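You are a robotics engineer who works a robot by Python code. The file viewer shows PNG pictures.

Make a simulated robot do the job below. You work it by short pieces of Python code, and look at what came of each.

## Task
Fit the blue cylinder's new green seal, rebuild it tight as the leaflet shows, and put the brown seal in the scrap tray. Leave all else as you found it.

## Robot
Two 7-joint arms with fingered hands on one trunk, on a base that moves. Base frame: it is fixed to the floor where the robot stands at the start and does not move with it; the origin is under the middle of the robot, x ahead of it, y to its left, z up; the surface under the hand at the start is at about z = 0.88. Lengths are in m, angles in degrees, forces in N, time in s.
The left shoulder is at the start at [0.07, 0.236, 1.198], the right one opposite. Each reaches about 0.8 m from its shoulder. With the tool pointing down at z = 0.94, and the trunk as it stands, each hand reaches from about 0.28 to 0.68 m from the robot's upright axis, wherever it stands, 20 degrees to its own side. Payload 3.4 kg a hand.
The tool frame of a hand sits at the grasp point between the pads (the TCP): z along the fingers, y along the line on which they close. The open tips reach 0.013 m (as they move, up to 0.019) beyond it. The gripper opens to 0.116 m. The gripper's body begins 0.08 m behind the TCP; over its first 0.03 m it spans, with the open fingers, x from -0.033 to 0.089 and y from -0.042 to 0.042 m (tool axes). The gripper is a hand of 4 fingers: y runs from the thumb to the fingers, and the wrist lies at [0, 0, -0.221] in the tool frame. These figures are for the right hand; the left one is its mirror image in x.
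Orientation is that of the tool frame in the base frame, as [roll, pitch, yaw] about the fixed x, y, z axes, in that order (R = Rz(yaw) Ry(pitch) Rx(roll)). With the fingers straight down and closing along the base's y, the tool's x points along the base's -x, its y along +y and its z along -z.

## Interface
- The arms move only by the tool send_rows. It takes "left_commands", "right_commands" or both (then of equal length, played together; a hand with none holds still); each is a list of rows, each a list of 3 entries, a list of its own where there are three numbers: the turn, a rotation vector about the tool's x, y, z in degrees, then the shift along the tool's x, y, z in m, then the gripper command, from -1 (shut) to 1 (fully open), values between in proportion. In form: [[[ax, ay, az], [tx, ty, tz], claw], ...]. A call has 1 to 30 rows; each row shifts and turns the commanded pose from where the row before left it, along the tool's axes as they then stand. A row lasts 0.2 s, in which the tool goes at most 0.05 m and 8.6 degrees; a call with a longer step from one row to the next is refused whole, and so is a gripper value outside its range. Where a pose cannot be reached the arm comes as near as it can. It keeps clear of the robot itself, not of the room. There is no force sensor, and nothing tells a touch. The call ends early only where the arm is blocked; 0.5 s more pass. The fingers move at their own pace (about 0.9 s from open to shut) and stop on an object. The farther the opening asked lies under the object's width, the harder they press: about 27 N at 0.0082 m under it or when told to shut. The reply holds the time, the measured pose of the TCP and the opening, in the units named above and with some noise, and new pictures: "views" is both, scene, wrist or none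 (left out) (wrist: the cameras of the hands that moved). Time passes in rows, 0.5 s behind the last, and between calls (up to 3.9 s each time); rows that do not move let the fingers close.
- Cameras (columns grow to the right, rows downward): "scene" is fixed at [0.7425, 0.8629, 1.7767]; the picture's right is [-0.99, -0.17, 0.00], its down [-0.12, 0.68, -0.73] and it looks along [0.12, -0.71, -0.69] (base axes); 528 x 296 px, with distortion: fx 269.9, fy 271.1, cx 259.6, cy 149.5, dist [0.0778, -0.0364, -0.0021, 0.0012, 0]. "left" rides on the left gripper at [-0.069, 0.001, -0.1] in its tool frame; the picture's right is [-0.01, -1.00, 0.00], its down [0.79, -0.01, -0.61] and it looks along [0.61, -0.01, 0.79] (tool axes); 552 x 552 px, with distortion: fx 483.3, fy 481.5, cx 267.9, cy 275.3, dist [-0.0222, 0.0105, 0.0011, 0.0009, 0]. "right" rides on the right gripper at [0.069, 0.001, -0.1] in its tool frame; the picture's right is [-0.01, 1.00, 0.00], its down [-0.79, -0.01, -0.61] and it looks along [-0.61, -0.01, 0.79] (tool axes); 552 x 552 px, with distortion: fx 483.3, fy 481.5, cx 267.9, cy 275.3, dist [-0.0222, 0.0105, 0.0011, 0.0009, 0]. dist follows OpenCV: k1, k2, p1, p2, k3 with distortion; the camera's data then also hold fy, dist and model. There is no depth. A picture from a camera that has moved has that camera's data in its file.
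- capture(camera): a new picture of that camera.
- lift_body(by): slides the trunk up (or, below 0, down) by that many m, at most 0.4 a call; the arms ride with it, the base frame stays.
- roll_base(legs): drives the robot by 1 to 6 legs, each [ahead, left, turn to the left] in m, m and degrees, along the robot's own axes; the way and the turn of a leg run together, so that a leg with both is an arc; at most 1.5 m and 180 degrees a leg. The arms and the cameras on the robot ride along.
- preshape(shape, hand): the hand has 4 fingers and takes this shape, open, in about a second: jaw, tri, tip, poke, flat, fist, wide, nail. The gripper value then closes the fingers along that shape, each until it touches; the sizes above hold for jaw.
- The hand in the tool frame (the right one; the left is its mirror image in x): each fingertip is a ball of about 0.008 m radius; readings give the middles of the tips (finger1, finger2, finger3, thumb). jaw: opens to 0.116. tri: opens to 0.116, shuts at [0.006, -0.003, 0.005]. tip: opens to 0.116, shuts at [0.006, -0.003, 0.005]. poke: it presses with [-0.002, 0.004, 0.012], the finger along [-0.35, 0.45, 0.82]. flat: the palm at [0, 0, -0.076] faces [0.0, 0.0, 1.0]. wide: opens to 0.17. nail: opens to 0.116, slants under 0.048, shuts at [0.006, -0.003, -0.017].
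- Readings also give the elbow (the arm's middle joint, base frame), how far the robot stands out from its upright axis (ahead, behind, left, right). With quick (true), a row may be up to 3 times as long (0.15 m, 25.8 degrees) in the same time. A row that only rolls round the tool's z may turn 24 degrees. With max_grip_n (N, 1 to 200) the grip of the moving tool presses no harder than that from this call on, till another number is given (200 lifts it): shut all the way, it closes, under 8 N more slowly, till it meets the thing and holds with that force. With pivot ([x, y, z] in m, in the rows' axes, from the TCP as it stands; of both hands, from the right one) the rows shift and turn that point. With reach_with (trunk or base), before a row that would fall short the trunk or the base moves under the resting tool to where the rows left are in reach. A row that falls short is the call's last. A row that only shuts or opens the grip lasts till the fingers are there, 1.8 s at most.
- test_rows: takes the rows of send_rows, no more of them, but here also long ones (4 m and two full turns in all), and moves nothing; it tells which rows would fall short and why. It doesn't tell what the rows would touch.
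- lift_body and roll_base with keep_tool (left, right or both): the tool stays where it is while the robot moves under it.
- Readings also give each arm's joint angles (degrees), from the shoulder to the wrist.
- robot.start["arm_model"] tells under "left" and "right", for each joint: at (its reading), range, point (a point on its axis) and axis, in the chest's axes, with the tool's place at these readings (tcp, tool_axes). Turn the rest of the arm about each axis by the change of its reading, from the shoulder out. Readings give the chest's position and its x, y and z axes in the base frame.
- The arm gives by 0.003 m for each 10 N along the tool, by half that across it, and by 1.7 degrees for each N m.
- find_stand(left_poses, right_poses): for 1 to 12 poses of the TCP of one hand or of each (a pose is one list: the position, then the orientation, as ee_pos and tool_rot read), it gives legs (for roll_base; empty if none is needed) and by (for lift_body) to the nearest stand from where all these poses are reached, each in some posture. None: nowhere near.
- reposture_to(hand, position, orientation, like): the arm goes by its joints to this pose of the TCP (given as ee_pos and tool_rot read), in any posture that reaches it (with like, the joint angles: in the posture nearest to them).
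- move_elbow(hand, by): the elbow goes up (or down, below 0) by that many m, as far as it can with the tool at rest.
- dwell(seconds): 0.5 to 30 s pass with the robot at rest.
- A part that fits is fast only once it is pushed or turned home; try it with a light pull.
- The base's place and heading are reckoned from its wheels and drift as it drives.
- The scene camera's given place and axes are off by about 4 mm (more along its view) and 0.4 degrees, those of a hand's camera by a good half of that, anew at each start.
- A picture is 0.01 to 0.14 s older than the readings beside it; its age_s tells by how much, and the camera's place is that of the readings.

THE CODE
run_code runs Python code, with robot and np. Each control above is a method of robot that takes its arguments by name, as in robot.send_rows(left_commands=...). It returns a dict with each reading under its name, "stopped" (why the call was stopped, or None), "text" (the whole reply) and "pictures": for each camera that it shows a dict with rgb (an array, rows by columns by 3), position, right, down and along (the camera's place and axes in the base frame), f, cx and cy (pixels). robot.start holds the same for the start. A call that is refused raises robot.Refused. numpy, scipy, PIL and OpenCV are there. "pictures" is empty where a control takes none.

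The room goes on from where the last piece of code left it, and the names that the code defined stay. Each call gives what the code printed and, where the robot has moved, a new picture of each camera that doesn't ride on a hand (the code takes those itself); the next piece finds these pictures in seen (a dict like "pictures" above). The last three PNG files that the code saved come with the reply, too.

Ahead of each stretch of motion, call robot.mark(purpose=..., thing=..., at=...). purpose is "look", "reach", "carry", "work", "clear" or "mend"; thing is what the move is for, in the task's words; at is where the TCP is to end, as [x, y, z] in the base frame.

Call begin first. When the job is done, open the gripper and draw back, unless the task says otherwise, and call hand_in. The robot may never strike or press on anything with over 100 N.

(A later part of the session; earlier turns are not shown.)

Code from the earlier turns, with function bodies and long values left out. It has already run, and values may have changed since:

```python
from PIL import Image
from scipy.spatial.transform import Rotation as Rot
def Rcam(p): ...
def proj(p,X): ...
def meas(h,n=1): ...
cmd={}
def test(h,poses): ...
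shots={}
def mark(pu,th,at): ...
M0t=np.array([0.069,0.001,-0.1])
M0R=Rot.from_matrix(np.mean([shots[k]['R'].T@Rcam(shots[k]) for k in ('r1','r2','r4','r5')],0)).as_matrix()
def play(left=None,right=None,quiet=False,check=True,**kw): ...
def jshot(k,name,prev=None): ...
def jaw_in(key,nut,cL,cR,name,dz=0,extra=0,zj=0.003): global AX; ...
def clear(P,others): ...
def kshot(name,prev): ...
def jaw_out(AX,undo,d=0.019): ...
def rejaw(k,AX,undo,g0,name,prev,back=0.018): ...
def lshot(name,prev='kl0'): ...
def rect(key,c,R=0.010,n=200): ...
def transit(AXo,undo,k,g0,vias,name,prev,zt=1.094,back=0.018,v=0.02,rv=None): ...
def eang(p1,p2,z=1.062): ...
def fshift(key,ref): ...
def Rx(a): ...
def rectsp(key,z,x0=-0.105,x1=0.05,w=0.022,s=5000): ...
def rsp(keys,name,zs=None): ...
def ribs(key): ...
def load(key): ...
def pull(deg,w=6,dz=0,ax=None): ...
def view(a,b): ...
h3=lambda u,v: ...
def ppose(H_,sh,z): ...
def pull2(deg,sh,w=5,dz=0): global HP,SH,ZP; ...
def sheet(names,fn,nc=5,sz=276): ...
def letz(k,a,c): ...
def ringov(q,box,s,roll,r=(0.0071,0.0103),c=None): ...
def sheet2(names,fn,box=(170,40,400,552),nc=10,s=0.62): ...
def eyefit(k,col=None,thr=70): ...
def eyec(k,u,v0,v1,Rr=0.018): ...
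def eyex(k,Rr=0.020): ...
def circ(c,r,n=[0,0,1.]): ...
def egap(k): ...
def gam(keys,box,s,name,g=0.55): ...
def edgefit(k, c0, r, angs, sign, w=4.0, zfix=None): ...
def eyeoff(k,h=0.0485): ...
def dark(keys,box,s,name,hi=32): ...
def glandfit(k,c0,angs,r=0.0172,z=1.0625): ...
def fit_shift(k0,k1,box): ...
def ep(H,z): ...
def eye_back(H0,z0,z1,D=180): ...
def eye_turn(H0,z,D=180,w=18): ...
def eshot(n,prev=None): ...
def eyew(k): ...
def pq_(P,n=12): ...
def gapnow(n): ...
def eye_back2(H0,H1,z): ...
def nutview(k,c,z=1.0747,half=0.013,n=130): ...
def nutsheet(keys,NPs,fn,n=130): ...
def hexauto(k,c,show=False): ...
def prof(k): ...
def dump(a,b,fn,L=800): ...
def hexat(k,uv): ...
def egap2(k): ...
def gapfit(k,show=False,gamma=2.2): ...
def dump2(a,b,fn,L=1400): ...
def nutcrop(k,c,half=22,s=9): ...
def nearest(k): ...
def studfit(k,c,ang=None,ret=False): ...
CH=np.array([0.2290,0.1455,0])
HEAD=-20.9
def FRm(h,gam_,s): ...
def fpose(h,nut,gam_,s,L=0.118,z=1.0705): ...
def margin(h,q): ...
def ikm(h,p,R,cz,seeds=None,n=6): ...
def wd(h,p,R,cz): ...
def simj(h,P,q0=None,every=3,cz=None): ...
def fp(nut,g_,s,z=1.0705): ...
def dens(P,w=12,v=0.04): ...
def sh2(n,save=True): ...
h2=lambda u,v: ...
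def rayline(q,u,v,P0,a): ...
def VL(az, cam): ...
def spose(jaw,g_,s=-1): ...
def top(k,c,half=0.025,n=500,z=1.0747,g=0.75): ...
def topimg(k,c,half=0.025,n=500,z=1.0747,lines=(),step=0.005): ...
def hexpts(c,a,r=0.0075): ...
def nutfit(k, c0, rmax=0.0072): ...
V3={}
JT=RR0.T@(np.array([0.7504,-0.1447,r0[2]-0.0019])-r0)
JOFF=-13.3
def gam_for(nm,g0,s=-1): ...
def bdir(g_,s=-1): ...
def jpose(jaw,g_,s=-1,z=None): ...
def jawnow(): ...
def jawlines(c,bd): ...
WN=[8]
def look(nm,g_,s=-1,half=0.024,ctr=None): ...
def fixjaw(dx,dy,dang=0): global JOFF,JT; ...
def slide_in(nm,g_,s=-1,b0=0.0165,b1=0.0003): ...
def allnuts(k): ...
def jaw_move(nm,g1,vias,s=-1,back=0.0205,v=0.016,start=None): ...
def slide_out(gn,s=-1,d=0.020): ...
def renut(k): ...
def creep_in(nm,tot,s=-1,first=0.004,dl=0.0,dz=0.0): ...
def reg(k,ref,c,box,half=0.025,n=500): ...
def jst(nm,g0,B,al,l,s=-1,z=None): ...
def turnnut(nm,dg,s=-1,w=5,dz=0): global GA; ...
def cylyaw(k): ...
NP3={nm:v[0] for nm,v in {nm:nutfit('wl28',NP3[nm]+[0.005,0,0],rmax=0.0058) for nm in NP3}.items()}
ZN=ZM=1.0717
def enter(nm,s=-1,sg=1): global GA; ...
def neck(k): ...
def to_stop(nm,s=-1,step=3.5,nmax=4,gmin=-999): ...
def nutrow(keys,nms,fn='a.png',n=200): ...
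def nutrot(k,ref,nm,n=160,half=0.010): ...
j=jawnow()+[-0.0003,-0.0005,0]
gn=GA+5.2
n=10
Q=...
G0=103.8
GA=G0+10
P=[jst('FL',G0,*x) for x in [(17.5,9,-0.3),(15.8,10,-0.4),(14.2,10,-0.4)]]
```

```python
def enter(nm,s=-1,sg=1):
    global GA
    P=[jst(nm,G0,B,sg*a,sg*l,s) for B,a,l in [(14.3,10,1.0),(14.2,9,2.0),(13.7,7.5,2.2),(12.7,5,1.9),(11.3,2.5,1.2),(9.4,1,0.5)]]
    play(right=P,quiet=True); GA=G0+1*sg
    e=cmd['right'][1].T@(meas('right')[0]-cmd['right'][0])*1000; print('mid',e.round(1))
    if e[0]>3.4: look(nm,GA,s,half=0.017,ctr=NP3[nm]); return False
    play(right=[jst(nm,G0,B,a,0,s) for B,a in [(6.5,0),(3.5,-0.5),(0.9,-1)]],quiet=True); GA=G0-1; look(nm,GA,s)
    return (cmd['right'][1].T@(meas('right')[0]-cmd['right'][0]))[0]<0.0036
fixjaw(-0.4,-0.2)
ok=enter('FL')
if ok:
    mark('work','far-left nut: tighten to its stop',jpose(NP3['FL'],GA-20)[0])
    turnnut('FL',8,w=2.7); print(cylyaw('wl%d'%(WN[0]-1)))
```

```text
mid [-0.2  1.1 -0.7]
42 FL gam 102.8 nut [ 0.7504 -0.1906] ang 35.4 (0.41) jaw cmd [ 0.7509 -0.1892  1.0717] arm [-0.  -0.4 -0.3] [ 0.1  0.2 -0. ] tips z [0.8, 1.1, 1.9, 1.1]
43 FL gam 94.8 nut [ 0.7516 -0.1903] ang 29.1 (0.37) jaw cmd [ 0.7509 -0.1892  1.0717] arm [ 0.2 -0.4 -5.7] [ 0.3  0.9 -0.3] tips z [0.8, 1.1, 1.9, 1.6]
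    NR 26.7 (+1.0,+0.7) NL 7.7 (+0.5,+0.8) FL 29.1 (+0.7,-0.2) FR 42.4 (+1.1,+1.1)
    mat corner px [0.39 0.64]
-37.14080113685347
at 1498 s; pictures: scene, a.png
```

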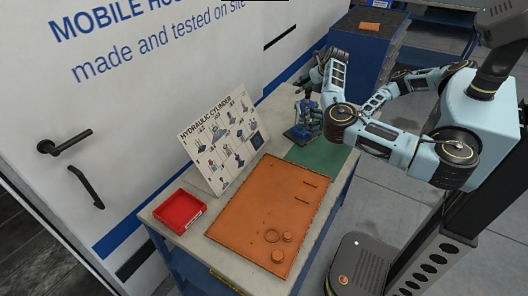

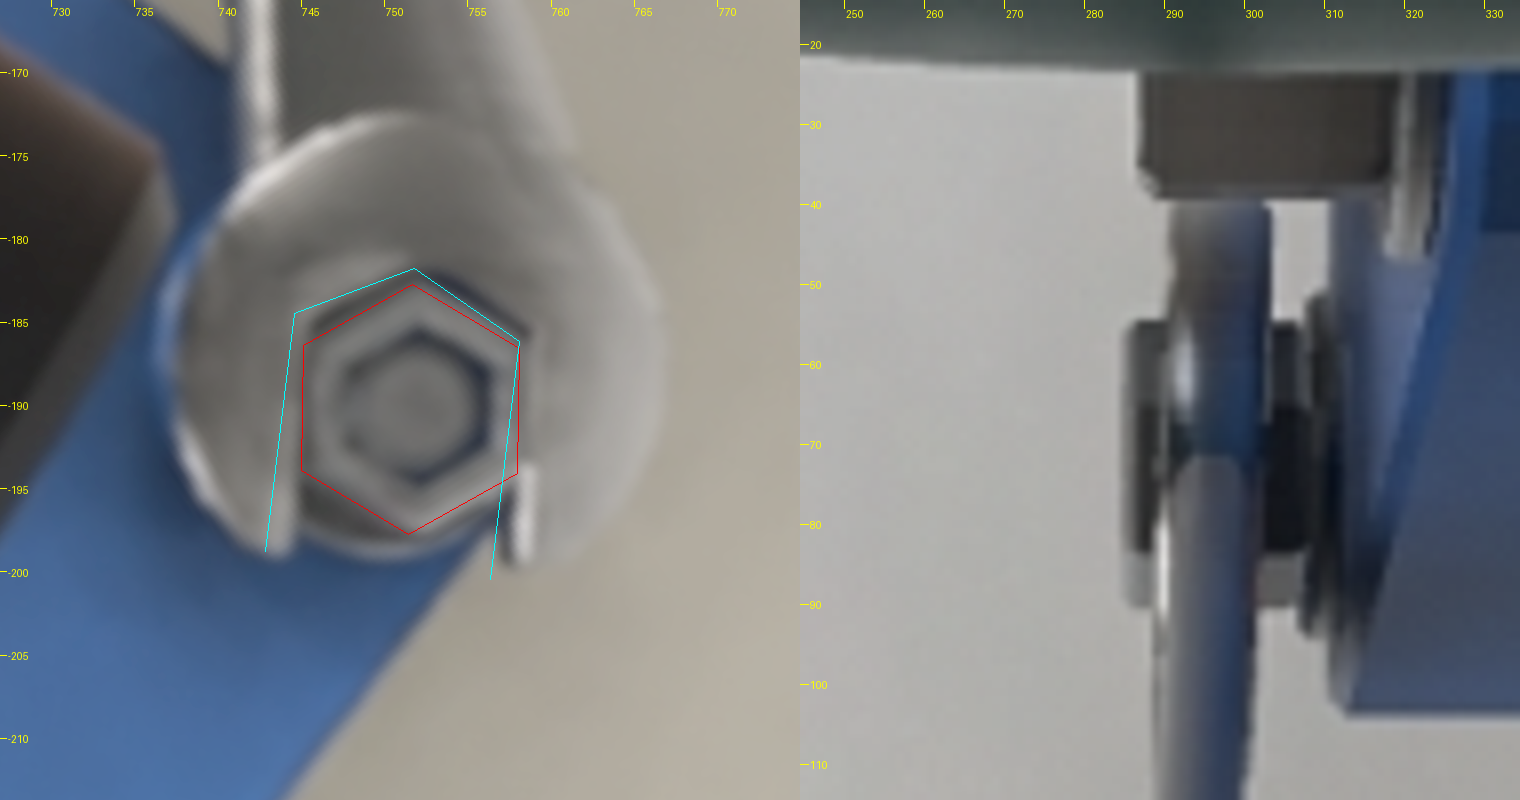

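```python
def to_stop(nm,s=-1,step=4,nmax=4,gmin=-999):
    y0=cylyaw('wl%d'%(WN[0]-1)); c0=nutfit('wl%d'%(WN[0]-1),NP3[nm],0.0058)[0]
    for i in range(nmax):
        if GA-step<gmin: print('range end'); break
        turnnut(nm,step,s,w=step/2); k=WN[0]-1; y=cylyaw('wl%d'%k); c=nutfit('wl%d'%k,NP3[nm],0.0058)[0]
        ez=abs((cmd['right'][1].T@(meas('right')[0]-cmd['right'][0]))[2])*1000; r=abs(Rot.from_matrix(cmd['right'][1].T@meas('right')[1]).as_rotvec(degrees=True)[1])
        print('   yaw %.2f T %.2f moved %.1f'%(y,ez/0.3*0.13+r/1.7,np.linalg.norm(c-c0)*1000))
        if r>1.38 or ez>7.5 or y<y0-0.6 or np.linalg.norm(c-c0)>0.0025: break
to_stop('FL',nmax=4)
```

```text
44 FL gam 90.8 nut [ 0.7514 -0.1903] ang 26.2 (0.36) jaw cmd [ 0.7509 -0.1892  1.0717] arm [-0.4  0.6 -4.3] [0.5 0.8 0.1] tips z [0.8, 1.1, 1.9, 1.6]
    NR 27.0 (+1.0,+0.7) NL 9.2 (+0.6,+0.6) FL 26.2 (+0.5,-0.2) FR 41.6 (+1.1,+1.1)
    mat corner px [0.04 0.62]
   yaw -37.17 T 2.34 moved 0.1
45 FL gam 86.8 nut [ 0.7516 -0.1905] ang 22.8 (0.31) jaw cmd [ 0.7509 -0.1892  1.0717] arm [ 0.4  0.4 -5.1] [ 0.2  1.  -0. ] tips z [0.8, 1.1, 2.2, 1.6]
    NR 27.5 (+1.1,+0.5) NL 8.4 (+0.4,+0.6) FL 22.8 (+0.7,-0.4) FR 41.5 (+0.8,+0.8)
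    mat corner px [0.16 0.85]
   yaw -37.23 T 2.80 moved 0.2
46 FL gam 82.8 nut [ 0.7518 -0.1901] ang 18.8 (0.34) jaw cmd [ 0.7509 -0.1892  1.0717] arm [ 0.5 -0.9 -4.2] [ 0.2  1.  -0.3] tips z [0.8, 1.1, 2.2, 1.6]
    NR 26.3 (+1.2,+0.9) NL 8.0 (+0.7,+0.8) FL 18.8 (+0.9,+0.0) FR 42.3 (+0.8,+1.3)
    mat corner px [0.46 0.52]
   yaw -37.31 T 2.39 moved 0.3
47 FL gam 78.8 nut [ 0.752  -0.1903] ang 15.3 (0.28) jaw cmd [ 0.7509 -0.1892  1.0717] arm [ 0.  -0.4 -6.9] [0.5 1.1 0.1] tips z [0.8, 1.1, 2.2, 1.6]
    NR 26.9 (+1.2,+0.7) NL 9.4 (+0.6,+0.7) FL 15.3 (+1.1,-0.2) FR 42.9 (+1.4,+1.1)
    mat corner px [0.51 0.78]
   yaw -37.07 T 3.62 moved 0.4
at 1502 s; pictures: scene, a.png
```

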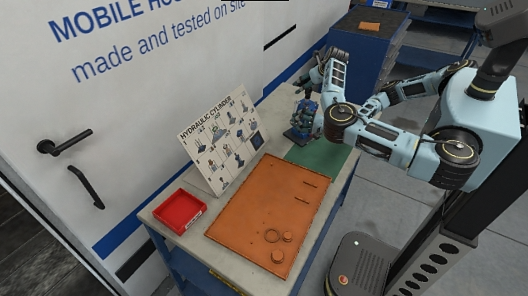

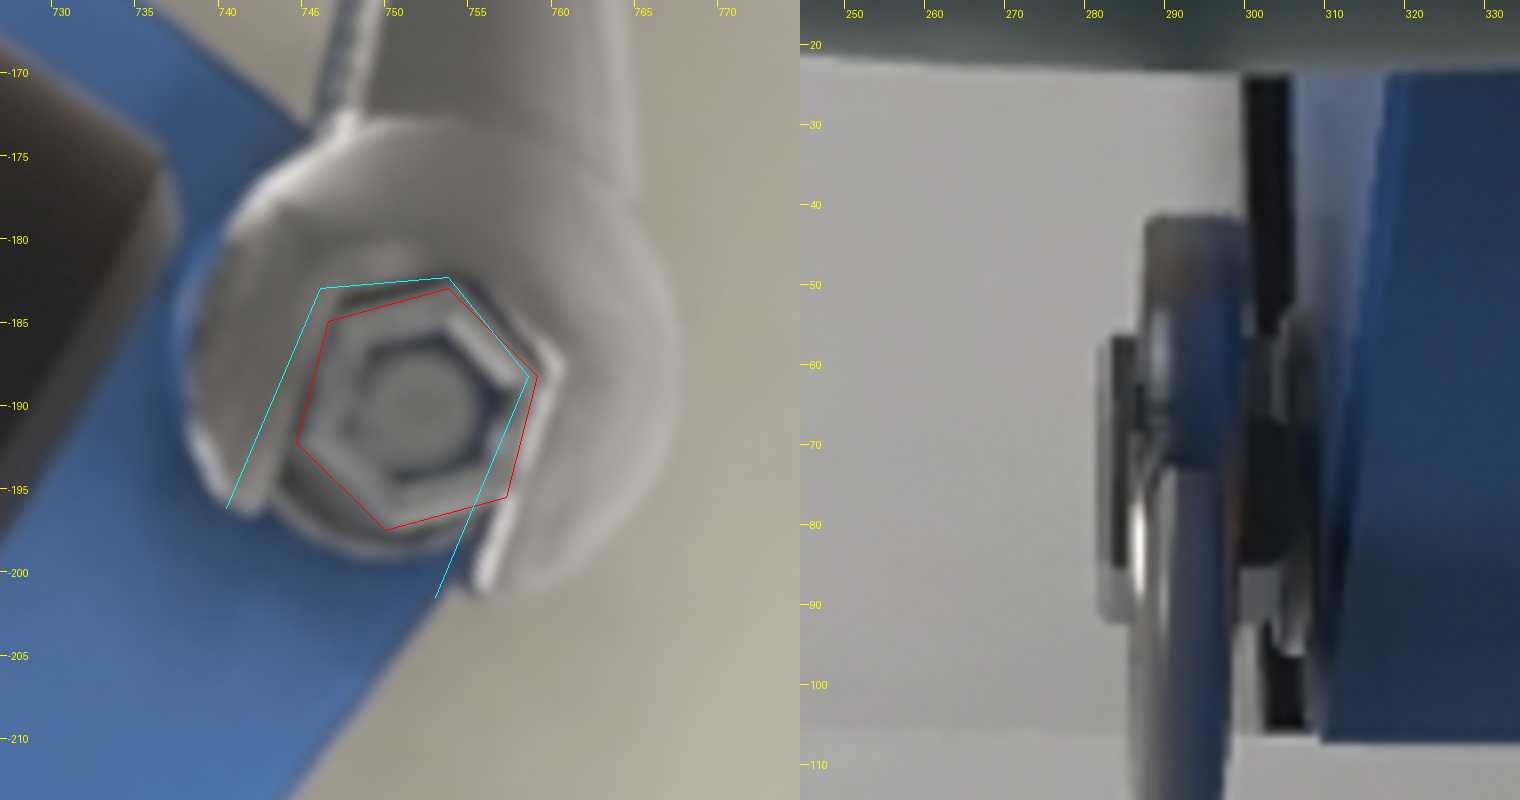

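```python
to_stop('FL',nmax=3)
```

```text
48 FL gam 74.8 nut [ 0.7517 -0.1908] ang 13.0 (0.31) jaw cmd [ 0.7509 -0.1892  1.0717] arm [ 0.4  0.3 -5.8] [0.4 1.1 0.2] tips z [0.8, 1.1, 2.2, 1.6]
    NR 27.2 (+1.0,-0.0) NL 9.6 (+0.9,+0.1) FL 13.0 (+0.8,-0.7) FR 42.2 (+0.6,+0.1)
    mat corner px [0.17 1.15]
   yaw -37.42 T 3.17 moved 0.6
49 FL gam 70.8 nut [ 0.7519 -0.191 ] ang 6.6 (0.32) jaw cmd [ 0.7509 -0.1892  1.0717] arm [ 1.2  0.8 -5.9] [ 0.3  1.2 -0. ] tips z [0.8, 1.1, 2.2, 1.6]
    NR 27.1 (+1.0,+0.0) NL 8.8 (+0.6,+0.0) FL 6.6 (+1.0,-0.9) FR 41.8 (+0.6,+0.2)
    mat corner px [0.13 1.06]
   yaw -37.39 T 3.27 moved 0.7
50 FL gam 66.8 nut [ 0.7519 -0.191 ] ang 4.0 (0.35) jaw cmd [ 0.7509 -0.1892  1.0717] arm [ 0.3  0.7 -6.2] [ 0.5  1.3 -0. ] tips z [0.8, 1.1, 1.8, 1.6]
    NR 28.0 (+1.1,+0.0) NL 7.3 (+0.9,-0.0) FL 4.0 (+1.0,-0.9) FR 41.2 (+0.8,+0.1)
    mat corner px [0.43 1.15]
   yaw -37.41 T 3.47 moved 0.7
at 1506 s; pictures: scene, a.png
```

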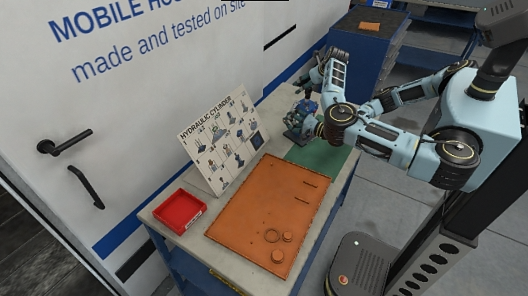

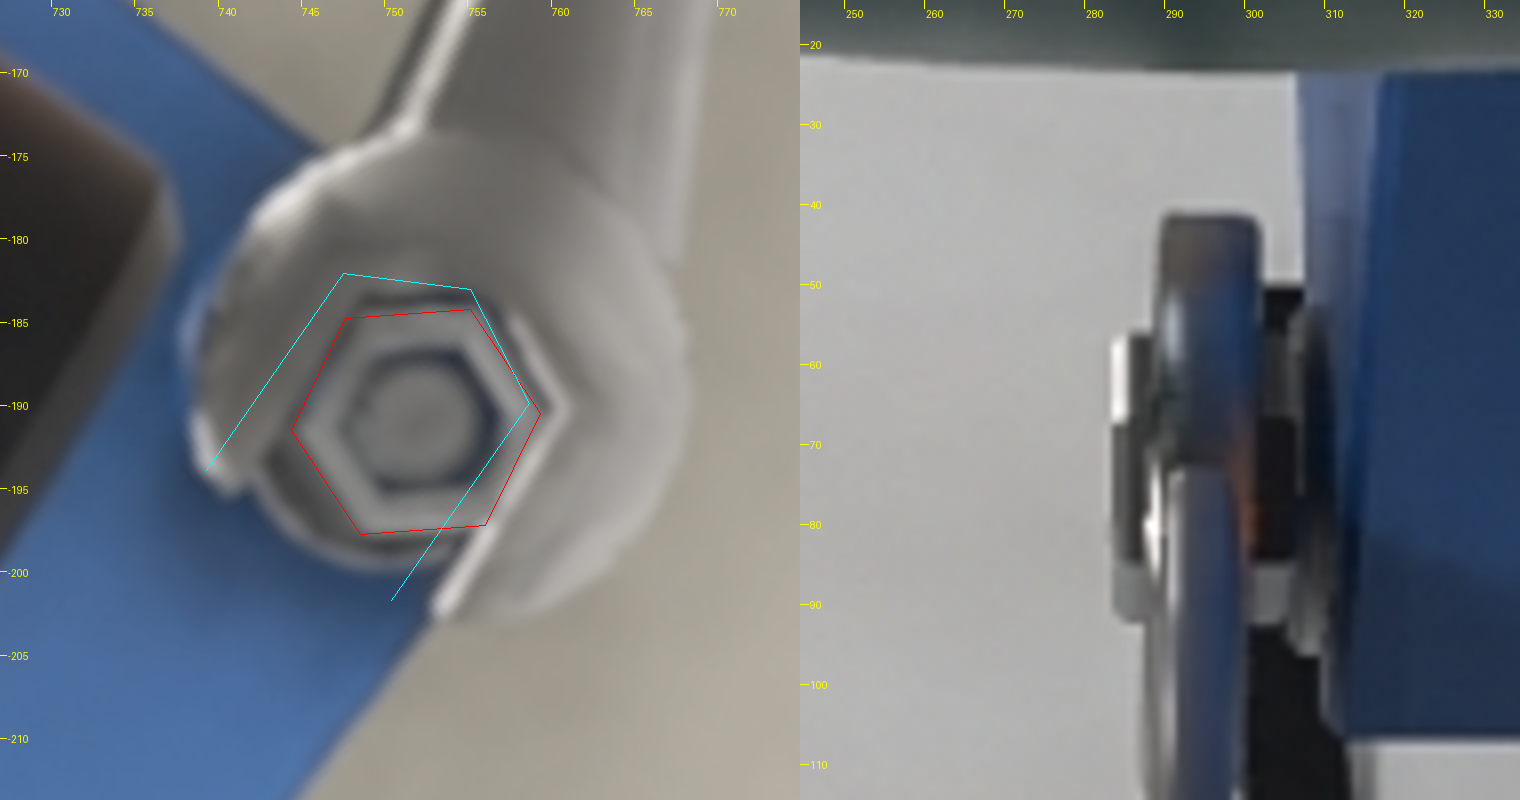

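```python
for k,p in shots.items():
    if p.get('hand')=='left' and not k.startswith(('wl','el')):
        uv=proj(p,np.array([[0.70,-0.2,1.062],[0.70,-0.2,0.91]])); d=(np.array([0.70,-0.2,1.0])-p['position'])
        if d@p['along']>0.1 and (uv>20).all() and (uv<530).all(): print(k,np.array(p['position']).round(3),uv.round().astype(int).tolist(),round(np.linalg.norm(d),3))
```

```text
l3 [0.594 0.139 1.128] [[289, 274], [287, 458]] 0.378
l4 [0.594 0.14  1.128] [[290, 274], [288, 458]] 0.378
l46 [0.765 0.486 1.191] [[377, 130], [368, 233]] 0.715
l47 [0.764 0.488 1.192] [[376, 130], [367, 233]] 0.717
l48 [0.765 0.487 1.19 ] [[376, 128], [367, 231]] 0.716
l49 [0.766 0.487 1.391] [[366, 261], [358, 340]] 0.794
l50 [0.766 0.484 1.392] [[366, 261], [358, 341]] 0.791
l51 [0.765 0.488 1.391] [[364, 261], [357, 340]] 0.794
l52 [0.766 0.488 1.39 ] [[366, 260], [358, 340]] 0.793
l53 [0.766 0.488 1.39 ] [[365, 261], [358, 340]] 0.793
l54 [0.766 0.488 1.39 ] [[365, 261], [358, 340]] 0.793
l55 [0.766 0.488 1.39 ] [[365, 261], [358, 340]] 0.793
l56 [0.766 0.488 1.39 ] [[366, 260], [358, 340]] 0.793
l57 [0.766 0.488 1.39 ] [[365, 261], [358, 340]] 0.793
green7 [ 0.736 -0.143  1.23 ] [[270, 200], [278, 111]] 0.239
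bar1l [0.881 0.26  1.206] [[289, 291], [288, 417]] 0.536
bar2l [0.881 0.261 1.206] [[289, 291], [288, 417]] 0.536
bar3l [0.881 0.259 1.206] [[289, 292], [289, 419]] 0.535
rod2l [0.88  0.259 1.206] [[289, 291], [288, 419]] 0.534
rod3l [0.88  0.259 1.206] [[289, 291], [288, 419]] 0.534
gl2l [0.88  0.26  1.206] [[289, 292], [288, 419]] 0.535
gl3l [0.88  0.26  1.207] [[288, 292], [287, 419]] 0.535
hd1l [0.88  0.258 1.207] [[290, 292], [289, 419]] 0.534
hd2l [0.881 0.259 1.206] [[289, 290], [287, 417]] 0.534
hd3l [0.881 0.259 1.206] [[289, 290], [288, 417]] 0.534
hd4l [0.881 0.259 1.206] [[288, 290], [287, 417]] 0.535
n2l [0.88  0.259 1.207] [[289, 291], [287, 418]] 0.535
n3l [0.88  0.26  1.207] [[288, 291], [287, 418]] 0.536
n4l [0.88  0.26  1.207] [[288, 291], [287, 418]] 0.535
n6l [0.88  0.259 1.207] [[288, 291], [287, 418]] 0.535
n9l [0.877 0.26  1.208] [[286, 292], [285, 419]] 0.535
n10l [0.88  0.26  1.208] [[289, 292], [288, 419]] 0.536
m2l [0.88  0.26  1.208] [[289, 292], [287, 419]] 0.536
o2l [0.88  0.26  1.208] [[289, 292], [287, 419]] 0.536
q2l [0.88  0.26  1.208] [[289, 292], [288, 419]] 0.536
top1l [0.88  0.26  1.207] [[288, 292], [287, 419]] 0.536
j3l [0.88  0.259 1.081] [[290, 171], [289, 314]] 0.5
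kl0 [0.88  0.259 1.081] [[290, 171], [289, 314]] 0.5
kl1 [0.88  0.258 1.082] [[289, 170], [287, 314]] 0.499
kl2 [0.88  0.259 1.081] [[289, 170], [288, 314]] 0.499
kl3 [0.88  0.258 1.081] [[289, 170], [288, 314]] 0.499
kl4 [0.879 0.257 1.081] [[290, 170], [288, 314]] 0.498
kl5 [0.879 0.257 1.081] [[289, 170], [288, 314]] 0.497
kl6 [0.88  0.258 1.082] [[288, 171], [287, 315]] 0.498
kl7 [0.88  0.258 1.082] [[288, 171], [287, 315]] 0.498
kl8 [0.879 0.257 1.082] [[288, 171], [287, 316]] 0.498
kl9 [0.881 0.257 1.082] [[292, 170], [291, 314]] 0.498
kl10 [0.88  0.256 1.082] [[291, 170], [289, 315]] 0.497
kl11 [0.878 0.258 1.083] [[288, 171], [287, 316]] 0.498
kl12 [0.88  0.261 1.082] [[288, 172], [287, 315]] 0.501
kl13 [0.88  0.261 1.082] [[288, 172], [287, 315]] 0.501
kl14 [0.88  0.258 1.081] [[289, 169], [288, 314]] 0.499
kl15 [0.879 0.257 1.082] [[289, 172], [288, 316]] 0.498
kl16 [0.879 0.257 1.082] [[289, 172], [287, 316]] 0.498
kl17 [0.879 0.258 1.082] [[288, 172], [287, 316]] 0.498
kl18 [0.88  0.26  1.081] [[290, 170], [289, 314]] 0.501
kl19 [0.88  0.26  1.081] [[290, 170], [289, 314]] 0.501
kl20 [0.88  0.26  1.212] [[289, 296], [288, 422]] 0.537
kl21 [0.878 0.258 1.213] [[287, 297], [286, 424]] 0.536
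ml0 [0.88  0.26  1.211] [[288, 295], [288, 421]] 0.537
ml1 [ 0.655 -0.003  1.148] [[389, 190], [357, 419]] 0.251
ml2 [ 0.662 -0.014  1.12 ] [[399, 138], [363, 406]] 0.224
ml3 [ 0.667 -0.012  1.121] [[395, 144], [348, 408]] 0.226
ml4 [ 0.662 -0.015  1.181] [[380, 153], [344, 348]] 0.262
at 1506 s; pictures: none, as the robot has not moved
```

```python
import inspect
print(NP3,V3,JT,JOFF,GA,G0,ZN,ZM,HEAD,CH)
look('FL',GA); allnuts('wl%d'%(WN[0]-1))
```

```text
{'NR': array([ 0.66846873, -0.20169206,  0.        ]), 'NL': array([ 0.704358  , -0.15542587,  0.        ]), 'FL': array([ 0.7509, -0.1901,  0.    ]), 'FR': array([ 0.71562998, -0.23730141,  0.        ])} {'NR': 27.2, 'NL': 7.5, 'FL': 33.0, 'FR': 42.0} [-0.13118975 -0.004       0.01105045] -11.8 66.8 103.8 1.0717 1.0717 -20.9 [0.229  0.1455 0.    ]
51 FL gam 66.8 nut [ 0.7519 -0.191 ] ang 4.0 (0.36) jaw cmd [ 0.7509 -0.1892  1.0717] arm [ 0.3  0.7 -6.2] [ 0.5  1.3 -0. ] tips z [0.8, 1.1, 1.8, 1.6]
    NR 28.0 (+1.1,+0.0) NL 7.1 (+0.9,-0.0) FL 4.0 (+1.0,-0.9) FR 41.0 (+0.8,+0.1)
    mat corner px [0.42 1.14]
at 1506 s; pictures: a.png
```

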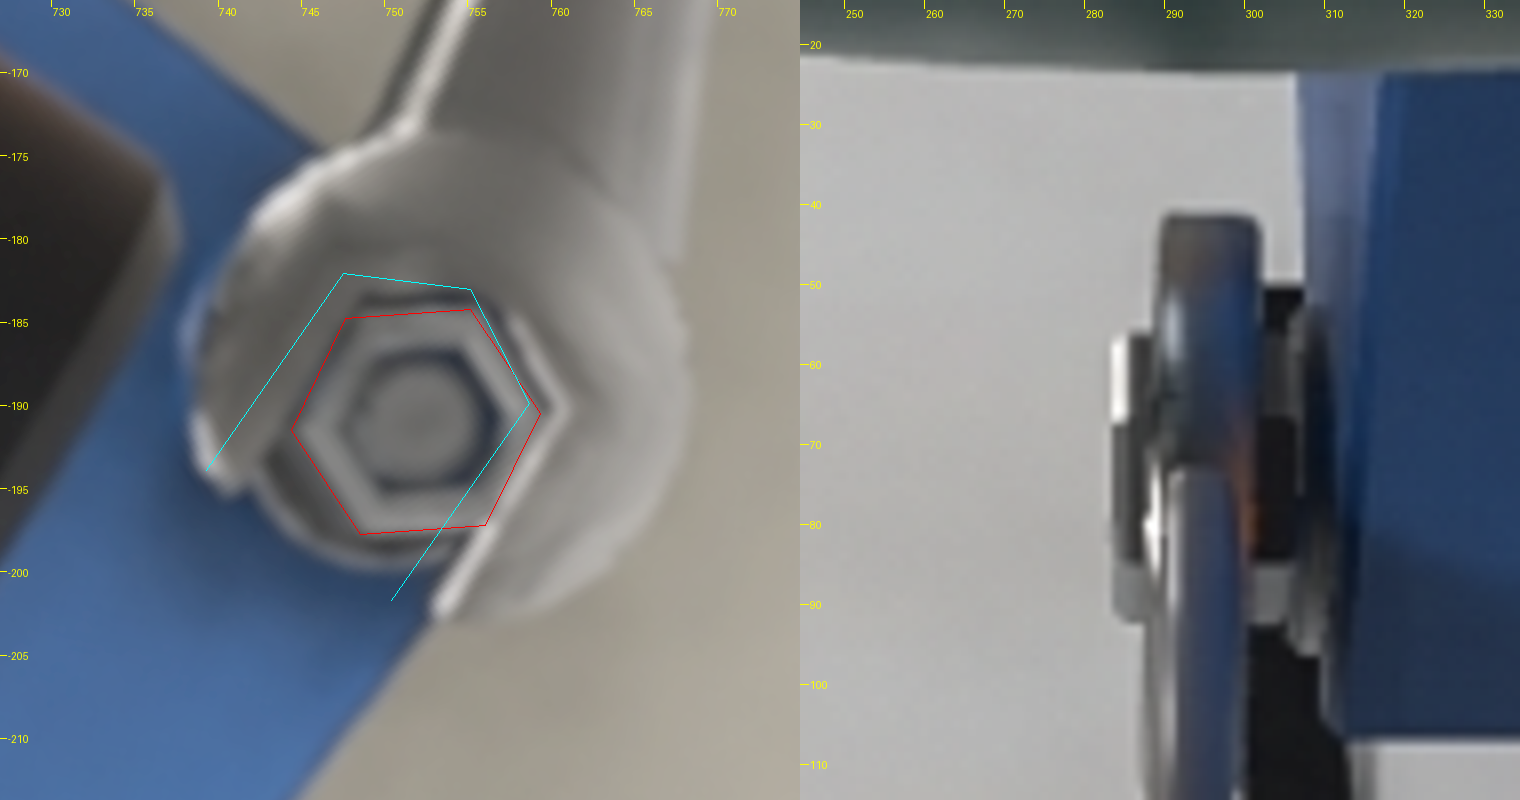

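```python
def pull(nm,s=-1,step=4,nmax=2,gmin=-999,rmax=1.9):
    for i in range(nmax):
        if GA-step<gmin: print('range end'); break
        k0='wl%d'%(WN[0]-1); y0=cylyaw(k0); c0=np.mean([nutfit(k0,NP3[n],0.0058)[0] for n in NP3],0)
        turnnut(nm,step,s,w=step/2); k='wl%d'%(WN[0]-1); y=cylyaw(k); c=np.mean([nutfit(k,NP3[n],0.0058)[0] for n in NP3],0)
        ez=abs((cmd['right'][1].T@(meas('right')[0]-cmd['right'][0]))[2])*1000; r=abs(Rot.from_matrix(cmd['right'][1].T@meas('right')[1]).as_rotvec(degrees=True)[1])
        print('   yaw %.2f (%+.2f) T %.2f moved %.1f  nutrot'%(y,y-y0,ez/0.3*0.13+r/1.7,np.linalg.norm(c-c0)*1000),nutrot(k,k0,nm))
        if r>rmax or ez>9 or y<y0-0.6 or np.linalg.norm(c-c0)>0.001: break
mark('work','nut FL',jpose(jawnow(),GA-8)[0])
pull('FL',-1,4,3,gmin=41)
```

```text
52 FL gam 62.8 nut [ 0.7517 -0.191 ] ang 0.2 (0.40) jaw cmd [ 0.7509 -0.1892  1.0717] arm [ 0.4  0.5 -6.3] [0.5 1.2 0.1] tips z [0.8, 1.1, 0.9, 1.6]
    NR 27.9 (+1.2,-0.0) NL 9.4 (+1.3,+0.0) FL 0.2 (+0.8,-0.9) FR 42.1 (+0.8,-0.1)
    mat corner px [0.24 1.33]
   yaw -37.55 (-0.15) T 3.44 moved 0.1  nutrot (np.float64(-2.8), np.float64(0.97))
53 FL gam 58.8 nut [ 0.7521 -0.1912] ang 56.7 (0.45) jaw cmd [ 0.7509 -0.1892  1.0717] arm [ 1.6  0.5 -5.8] [ 0.4  1.1 -0. ] tips z [0.8, 1.1, 0.9, 1.6]
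    NR 27.6 (+1.2,+0.0) NL 8.9 (+1.2,+0.1) FL 56.7 (+1.2,-1.1) FR 41.4 (+1.0,-0.0)
    mat corner px [0.32 1.38]
   yaw -37.53 (+0.01) T 3.18 moved 0.1  nutrot (np.float64(-4.0), np.float64(0.97))
54 FL gam 54.8 nut [ 0.7517 -0.1912] ang 51.0 (0.42) jaw cmd [ 0.7509 -0.1892  1.0717] arm [ 0.5  0.6 -6.1] [ 0.4  1.5 -0.1] tips z [0.8, 1.1, 0.9, 1.6]
    NR 27.3 (+1.3,+0.0) NL 8.4 (+1.4,-0.2) FL 51.0 (+0.8,-1.1) FR 41.6 (+0.7,-0.0)
    mat corner px [0.19 1.54]
   yaw -37.66 (-0.13) T 3.52 moved 0.1  nutrot (np.float64(-3.9), np.float64(0.98))
at 1509 s; pictures: scene, a.png
```

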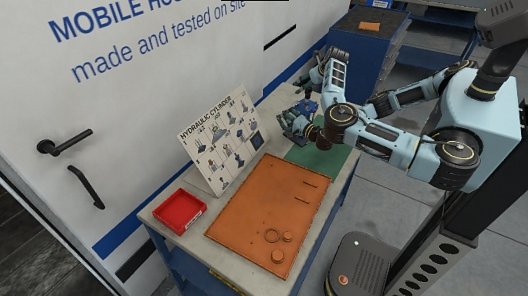

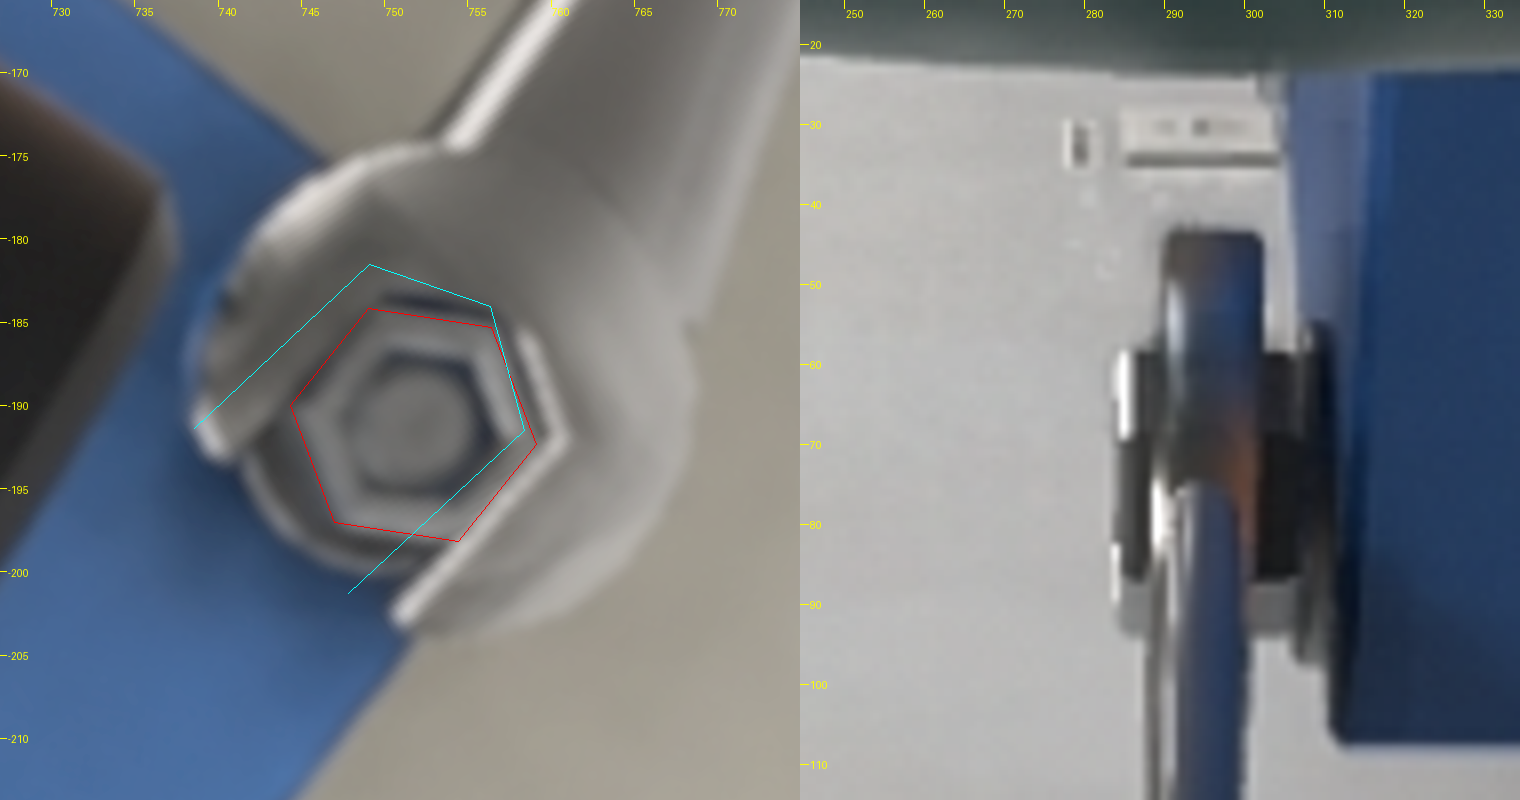

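```python
for k in range(0,WN[0]):
    if 'wr%d'%k not in shots: continue
    p=shots['wr%d'%k]
    if 'aim' not in p: continue
    a,Ra=p['aim']; e=Ra.T@(p['tcp']-a)*1000; r=Rot.from_matrix(Ra.T@p['R']).as_rotvec(degrees=True)
    R1=Rcam(p)@M0R.T; t1=p['position']-R1@M0t; e1=Ra.T@(t1-a)*1000; r1=Rot.from_matrix(Ra.T@R1).as_rotvec(degrees=True)
    g_=np.degrees(np.arctan2(Ra[1,0],Ra[0,0])); j=a+Ra@JT
    nm=min(NP3,key=lambda n:np.linalg.norm((NP3[n]-j)[:2]))
    print(k,nm,'d%.0f'%(np.linalg.norm((NP3[nm]-j)[:2])*1000),'g %.1f'%g_,e.round(1),r.round(1),'|',e1.round(1),r1.round(1),'T %.2f'%(-e[2]/0.3*0.13+r[1]/1.7))
```

```text
1 NL d163 g 132.3 [-1.5 -0.  -2.4] [0.  0.1 0.2] | [ 0.5 -0.4 -2. ] [0.1 0.1 0.2] T 1.12
3 NL d163 g 132.3 [-1.5 -0.4 -0.9] [0.  0.1 0.2] | [ 0.2  0.2 -1.1] [-0.   0.1  0.2] T 0.44
4 NL d235 g 135.4 [1.  0.2 1.1] [ 0.   0.2 -0.2] | [ 1.9 -0.8 -0. ] [ 0.  -0.  -0.3] T -0.37
5 NL d234 g 135.4 [-0.1 -0.3  0.3] [ 0.1 -0.1 -0.4] | [ 1.9 -0.9  0.2] [ 0.1 -0.1 -0.2] T -0.19
6 NL d234 g 135.4 [ 0.  -0.3  0.2] [ 0.1  0.1 -0.2] | [ 1.7 -1.4 -0.3] [ 0.2  0.1 -0.1] T -0.04
7 FL d45 g 104.0 [ 0.3  0.2 -0.2] [-0.1  0.2  0.1] | [ 0.8 -1.1 -0.6] [0.  0.1 0.1] T 0.23
8 FL d23 g 108.8 [ 1.   0.6 -0.6] [0.1 0.2 0.2] | [ 2.  -0.3 -2.8] [ 0.2 -0.1  0.3] T 0.36
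9 FL d4 g 107.3 [ 1.9 -0.8  0. ] [ 0.3 -0.  -0.1] | [ 3.  -0.9 -1.1] [ 0.3  0.  -0.1] T -0.02
10 FL d2 g 85.3 [ 1.7 -0.5 -2.8] [ 0.2  0.5 -0. ] | [ 2.8 -1.2 -4.4] [0.1 0.4 0.1] T 1.49
11 FL d1 g 79.3 [ 2.8 -0.2 -2.8] [0.3 0.9 0.2] | [ 1.8 -0.6 -3.3] [0.2 0.9 0.1] T 1.75
12 FL d1 g 73.3 [ 2.5  1.4 -3.7] [ 0.2  0.8 -0.1] | [ 0.7  0.4 -4.1] [0.2 0.8 0.1] T 2.08
13 FL d1 g 66.3 [ 1.2 -0.7 -3.9] [ 0.3  0.8 -0. ] | [ 2.1 -0.3 -4.7] [ 0.3  0.7 -0.1] T 2.15
14 NL d21 g 105.9 [1.  0.7 1. ] [-0.1  0.1  0.2] | [ 0.7 -0.1 -1. ] [-0.   0.   0.1] T -0.38
15 NL d2 g 106.5 [13.4  0.5  0.7] [0.1 0.7 0.1] | [14.6  0.9  0.3] [0.1 0.6 0.1] T 0.12
16 NL d17 g 106.5 [-0.1 -0.1 -0.4] [-0.  -0.4  0.1] | [ 0.8 -1.1 -0.7] [-0.  -0.3  0.1] T -0.07
17 NL d13 g 106.5 [3.1 2.  0.6] [-0.  -0.1  0.2] | [ 4.7  0.7 -0.1] [-0.1 -0.1  0.2] T -0.30
18 NL d13 g 106.5 [ 3.1  1.3 -0.2] [-0.  -0.   0.1] | [ 4.3  0.3 -0.9] [-0.  -0.   0.1] T 0.11
19 NL d13 g 106.5 [3.5 1.8 0. ] [-0.  -0.   0.1] | [ 4.6  0.7 -0.6] [-0.  -0.1  0.1] T -0.01
20 NL d13 g 110.8 [ 5.1  0.8 -1.1] [0.2 0.2 0.1] | [ 5.9  0.3 -1.4] [0.2 0.3 0.2] T 0.58
21 NL d18 g 116.8 [-0.2  1.3 -1.6] [ 0.3 -0.1  0. ] | [ 1.4  0.8 -0.8] [ 0.2 -0.1  0.1] T 0.62
22 NL d17 g 115.8 [ 0.2 -0.7  0.5] [0.  0.1 0.1] | [ 1.  -0.2 -0.9] [ 0.1  0.2 -0. ] T -0.15
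23 NL d11 g 108.8 [-1.   0.4 -2.6] [0.1 0.  0.1] | [ 1.  -0.1 -1.8] [ 0.2 -0.   0.1] T 1.13
24 NL d3 g 105.8 [1.  1.4 0.4] [-0.  -0.1  0.1] | [ 1.1 -0.  -0.5] [ 0.1 -0.1  0. ] T -0.22
25 NL d3 g 93.8 [ 0.9  1.8 -4.6] [0.1 0.6 0.2] | [ 1.9  0.4 -4.8] [0.1 0.5 0.2] T 2.36
26 NL d3 g 84.8 [ 1.8  0.3 -4.1] [ 0.4  0.8 -0.2] | [ 1.4 -0.3 -5.2] [ 0.4  0.8 -0.1] T 2.26
27 NL d3 g 76.8 [ 2.4  0.3 -4.8] [ 0.3  1.  -0. ] | [ 1.1 -0.  -6.4] [ 0.5  0.9 -0. ] T 2.67
28 NL d4 g 68.8 [ 3.3  0.7 -6.1] [0.4 2.  0.1] | [ 4.4  0.9 -7.3] [0.4 2.  0. ] T 3.83
29 NL d3 g 74.8 [ 2.4  1.8 -1.2] [0.4 0.  0.1] | [ 1.8  0.9 -1.8] [0.4 0.  0.1] T 0.50
30 FL d19 g 77.0 [ 1.7 -1.2 -0.2] [0.3 0.2 0.2] | [ 1.7  0.  -1.8] [0.3 0.1 0.3] T 0.18
31 FL d14 g 77.0 [1.3 0.4 0. ] [0.1 0.  0.1] | [ 0.9 -0.4 -1.5] [ 0.2 -0.   0.3] T -0.01
32 FL d4 g 67.0 [ 7.6  0.6 -0.5] [ 0.3  0.8 -0.1] | [ 8.7 -1.1 -1.2] [ 0.3  0.7 -0.1] T 0.67
33 FL d4 g 57.0 [ 1.   0.8 -4.7] [ 0.4  0.8 -0. ] | [ 0.7 -0.4 -5.4] [0.4 0.7 0.1] T 2.50
34 FL d4 g 53.5 [ 1.9  1.  -3.9] [0.4 0.7 0.1] | [ 1.4  0.3 -4.8] [0.3 0.7 0. ] T 2.09
35 FL d4 g 50.0 [ 1.2  0.2 -6.2] [0.2 0.7 0.2] | [ 1.8 -0.7 -5.2] [0.2 0.8 0.1] T 3.08
36 FL d4 g 46.5 [ 1.6  0.6 -5.1] [ 0.4  0.9 -0.2] | [ 0.9 -1.  -5.8] [ 0.4  0.9 -0.2] T 2.72
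37 FL d4 g 43.1 [ 2.1  0.  -5.9] [ 0.2  1.  -0.1] | [ 2.  -0.1 -5.6] [ 0.4  1.  -0.1] T 3.15
38 FL d4 g 39.7 [ 3.   0.7 -3.5] [ 0.3  0.9 -0.1] | [ 2.  -0.3 -6.7] [ 0.4  0.9 -0.1] T 2.07
39 FL d18 g 112.1 [-1.5  0.2  1.5] [ 0.1 -0.2  0. ] | [-1.3  1.7 -0.1] [ 0.1 -0.2  0.1] T -0.77
40 FL d19 g 112.1 [-0.1  0.6  0.6] [ 0.1 -0.2  0. ] | [ 1.6 -0.7 -0.5] [ 0.2 -0.2  0.1] T -0.38
41 FL d14 g 113.8 [ 0.3  0.6 -0.4] [0.  0.2 0.4] | [ 0.7  0.  -1.4] [0.1 0.2 0.3] T 0.30
42 FL d1 g 102.8 [-0.  -0.4 -0.3] [ 0.1  0.2 -0. ] | [ 1.6 -0.3 -0. ] [ 0.1 -0.  -0. ] T 0.23
43 FL d1 g 94.8 [ 0.2 -0.4 -5.7] [ 0.3  0.9 -0.3] | [ 0.3 -0.2 -6.1] [ 0.3  1.  -0.2] T 3.00
44 FL d1 g 90.8 [-0.4  0.6 -4.3] [0.5 0.8 0.1] | [-0.5  0.3 -6.7] [0.5 0.7 0.2] T 2.34
45 FL d1 g 86.8 [ 0.4  0.4 -5.1] [ 0.2  1.  -0. ] | [-0.1 -2.  -6.2] [0.2 1.  0.1] T 2.80
46 FL d1 g 82.8 [ 0.5 -0.9 -4.2] [ 0.2  1.  -0.3] | [ 0.9 -0.6 -6. ] [ 0.2  1.  -0.2] T 2.39
47 FL d1 g 78.8 [ 0.  -0.4 -6.9] [0.5 1.1 0.1] | [-0.1 -0.6 -6.2] [0.7 1.1 0.1] T 3.62
48 FL d1 g 74.8 [ 0.4  0.3 -5.8] [0.4 1.1 0.2] | [ 1.1  0.2 -6.5] [0.4 1.1 0.2] T 3.17
49 FL d1 g 70.8 [ 1.2  0.8 -5.9] [ 0.3  1.2 -0. ] | [ 1.2 -0.1 -6.7] [ 0.3  1.1 -0. ] T 3.27
50 FL d1 g 66.8 [ 0.3  0.7 -6.2] [ 0.5  1.3 -0. ] | [ 0.8 -0.5 -7.2] [ 0.5  1.2 -0. ] T 3.47
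51 FL d1 g 66.8 [ 0.3  0.7 -6.2] [ 0.5  1.3 -0. ] | [ 0.8 -0.5 -7.2] [ 0.5  1.2 -0. ] T 3.47
52 FL d1 g 62.8 [ 0.4  0.5 -6.3] [0.5 1.2 0.1] | [ 0.   0.2 -7.3] [0.6 1.3 0.1] T 3.44
53 FL d1 g 58.8 [ 1.6  0.5 -5.8] [ 0.4  1.1 -0. ] | [ 0.2 -0.6 -6.9] [0.3 1.2 0. ] T 3.18
54 FL d1 g 54.8 [ 0.5  0.6 -6.1] [ 0.4  1.5 -0.1] | [ 0.4  0.6 -7.3] [ 0.4  1.3 -0. ] T 3.52
at 1509 s; pictures: none, as the robot has not moved
```

```python
def load():
    k=WN[0]-1; p=shots['wr%d'%k]; a,Ra=p['aim']; e=Ra.T@(p['tcp']-a)*1000; r=Rot.from_matrix(Ra.T@p['R']).as_rotvec(degrees=True)
    R1=Rcam(p)@M0R.T; t1=p['position']-R1@M0t; e1=Ra.T@(t1-a)*1000; r1=Rot.from_matrix(Ra.T@R1).as_rotvec(degrees=True)
    z=0.35*e[2]+0.65*(e1[2]+0.9); ry=0.5*(r[1]+r1[1]); return -z/0.3*0.13+ry/1.7,z,ry
print(load())
kref='wl%d'%(WN[0]-1)
mark('work','nut FL (light check pull)',jpose(jawnow(),GA+12)[0])
turnnut('FL',-11,w=4); print('T',np.round(load(),2),nutrot('wl%d'%(WN[0]-1),kref,'FL'))
for i in range(2):
    if load()[0]<-1.9 or nutrot('wl%d'%(WN[0]-1),kref,'FL')[0]>1.5: break
    turnnut('FL',-2.5,w=2.5); print('T',np.round(load(),2),nutrot('wl%d'%(WN[0]-1),kref,'FL'))
```

```text
(np.float64(3.546005796069739), np.float64(-6.262989692072175), np.float64(1.414474113492054))
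55 FL gam 65.8 nut [ 0.7504 -0.191 ] ang 53.7 (0.39) jaw cmd [ 0.7509 -0.1892  1.0717] arm [1.1 0.5 1.3] [ 0.3 -0.1 -0.2] tips z [0.8, 1.1, 1.0, 1.6]
    NR 27.0 (-0.2,-0.1) NL 9.3 (-0.4,-0.3) FL 53.7 (-0.5,-0.9) FR 41.5 (-0.5,-0.2)
    mat corner px [-2.37  0.17]
T [-0.62  1.33 -0.07] (np.float64(1.2), np.float64(0.96))
56 FL gam 68.3 nut [ 0.7504 -0.1912] ang 53.4 (0.45) jaw cmd [ 0.7509 -0.1892  1.0717] arm [1.2 1.8 4.2] [ 0.5 -0.1  0.3] tips z [1.4, 1.1, 1.0, 2.5]
    NR 27.0 (-0.5,-0.0) NL 8.0 (-0.2,-0.2) FL 53.4 (-0.5,-1.1) FR 40.9 (-0.7,-0.2)
    mat corner px [-2.75 -0.07]
T [-1.64  3.62 -0.12] (np.float64(1.5), np.float64(0.97))
57 FL gam 70.8 nut [ 0.7503 -0.1911] ang 54.9 (0.42) jaw cmd [ 0.7509 -0.1892  1.0717] arm [ 0.7 -0.1  7.2] [ 0.2 -0.5  0.2] tips z [1.4, 1.1, 1.0, 2.5]
    NR 27.4 (-0.7,-0.0) NL 7.5 (-0.1,+0.2) FL 54.9 (-0.6,-1.0) FR 41.8 (-1.0,-0.2)
    mat corner px [-3.54 -0.48]
T [-3.38  6.99 -0.59] (np.float64(2.8), np.float64(0.97))
at 1512 s; pictures: scene, a.png
```

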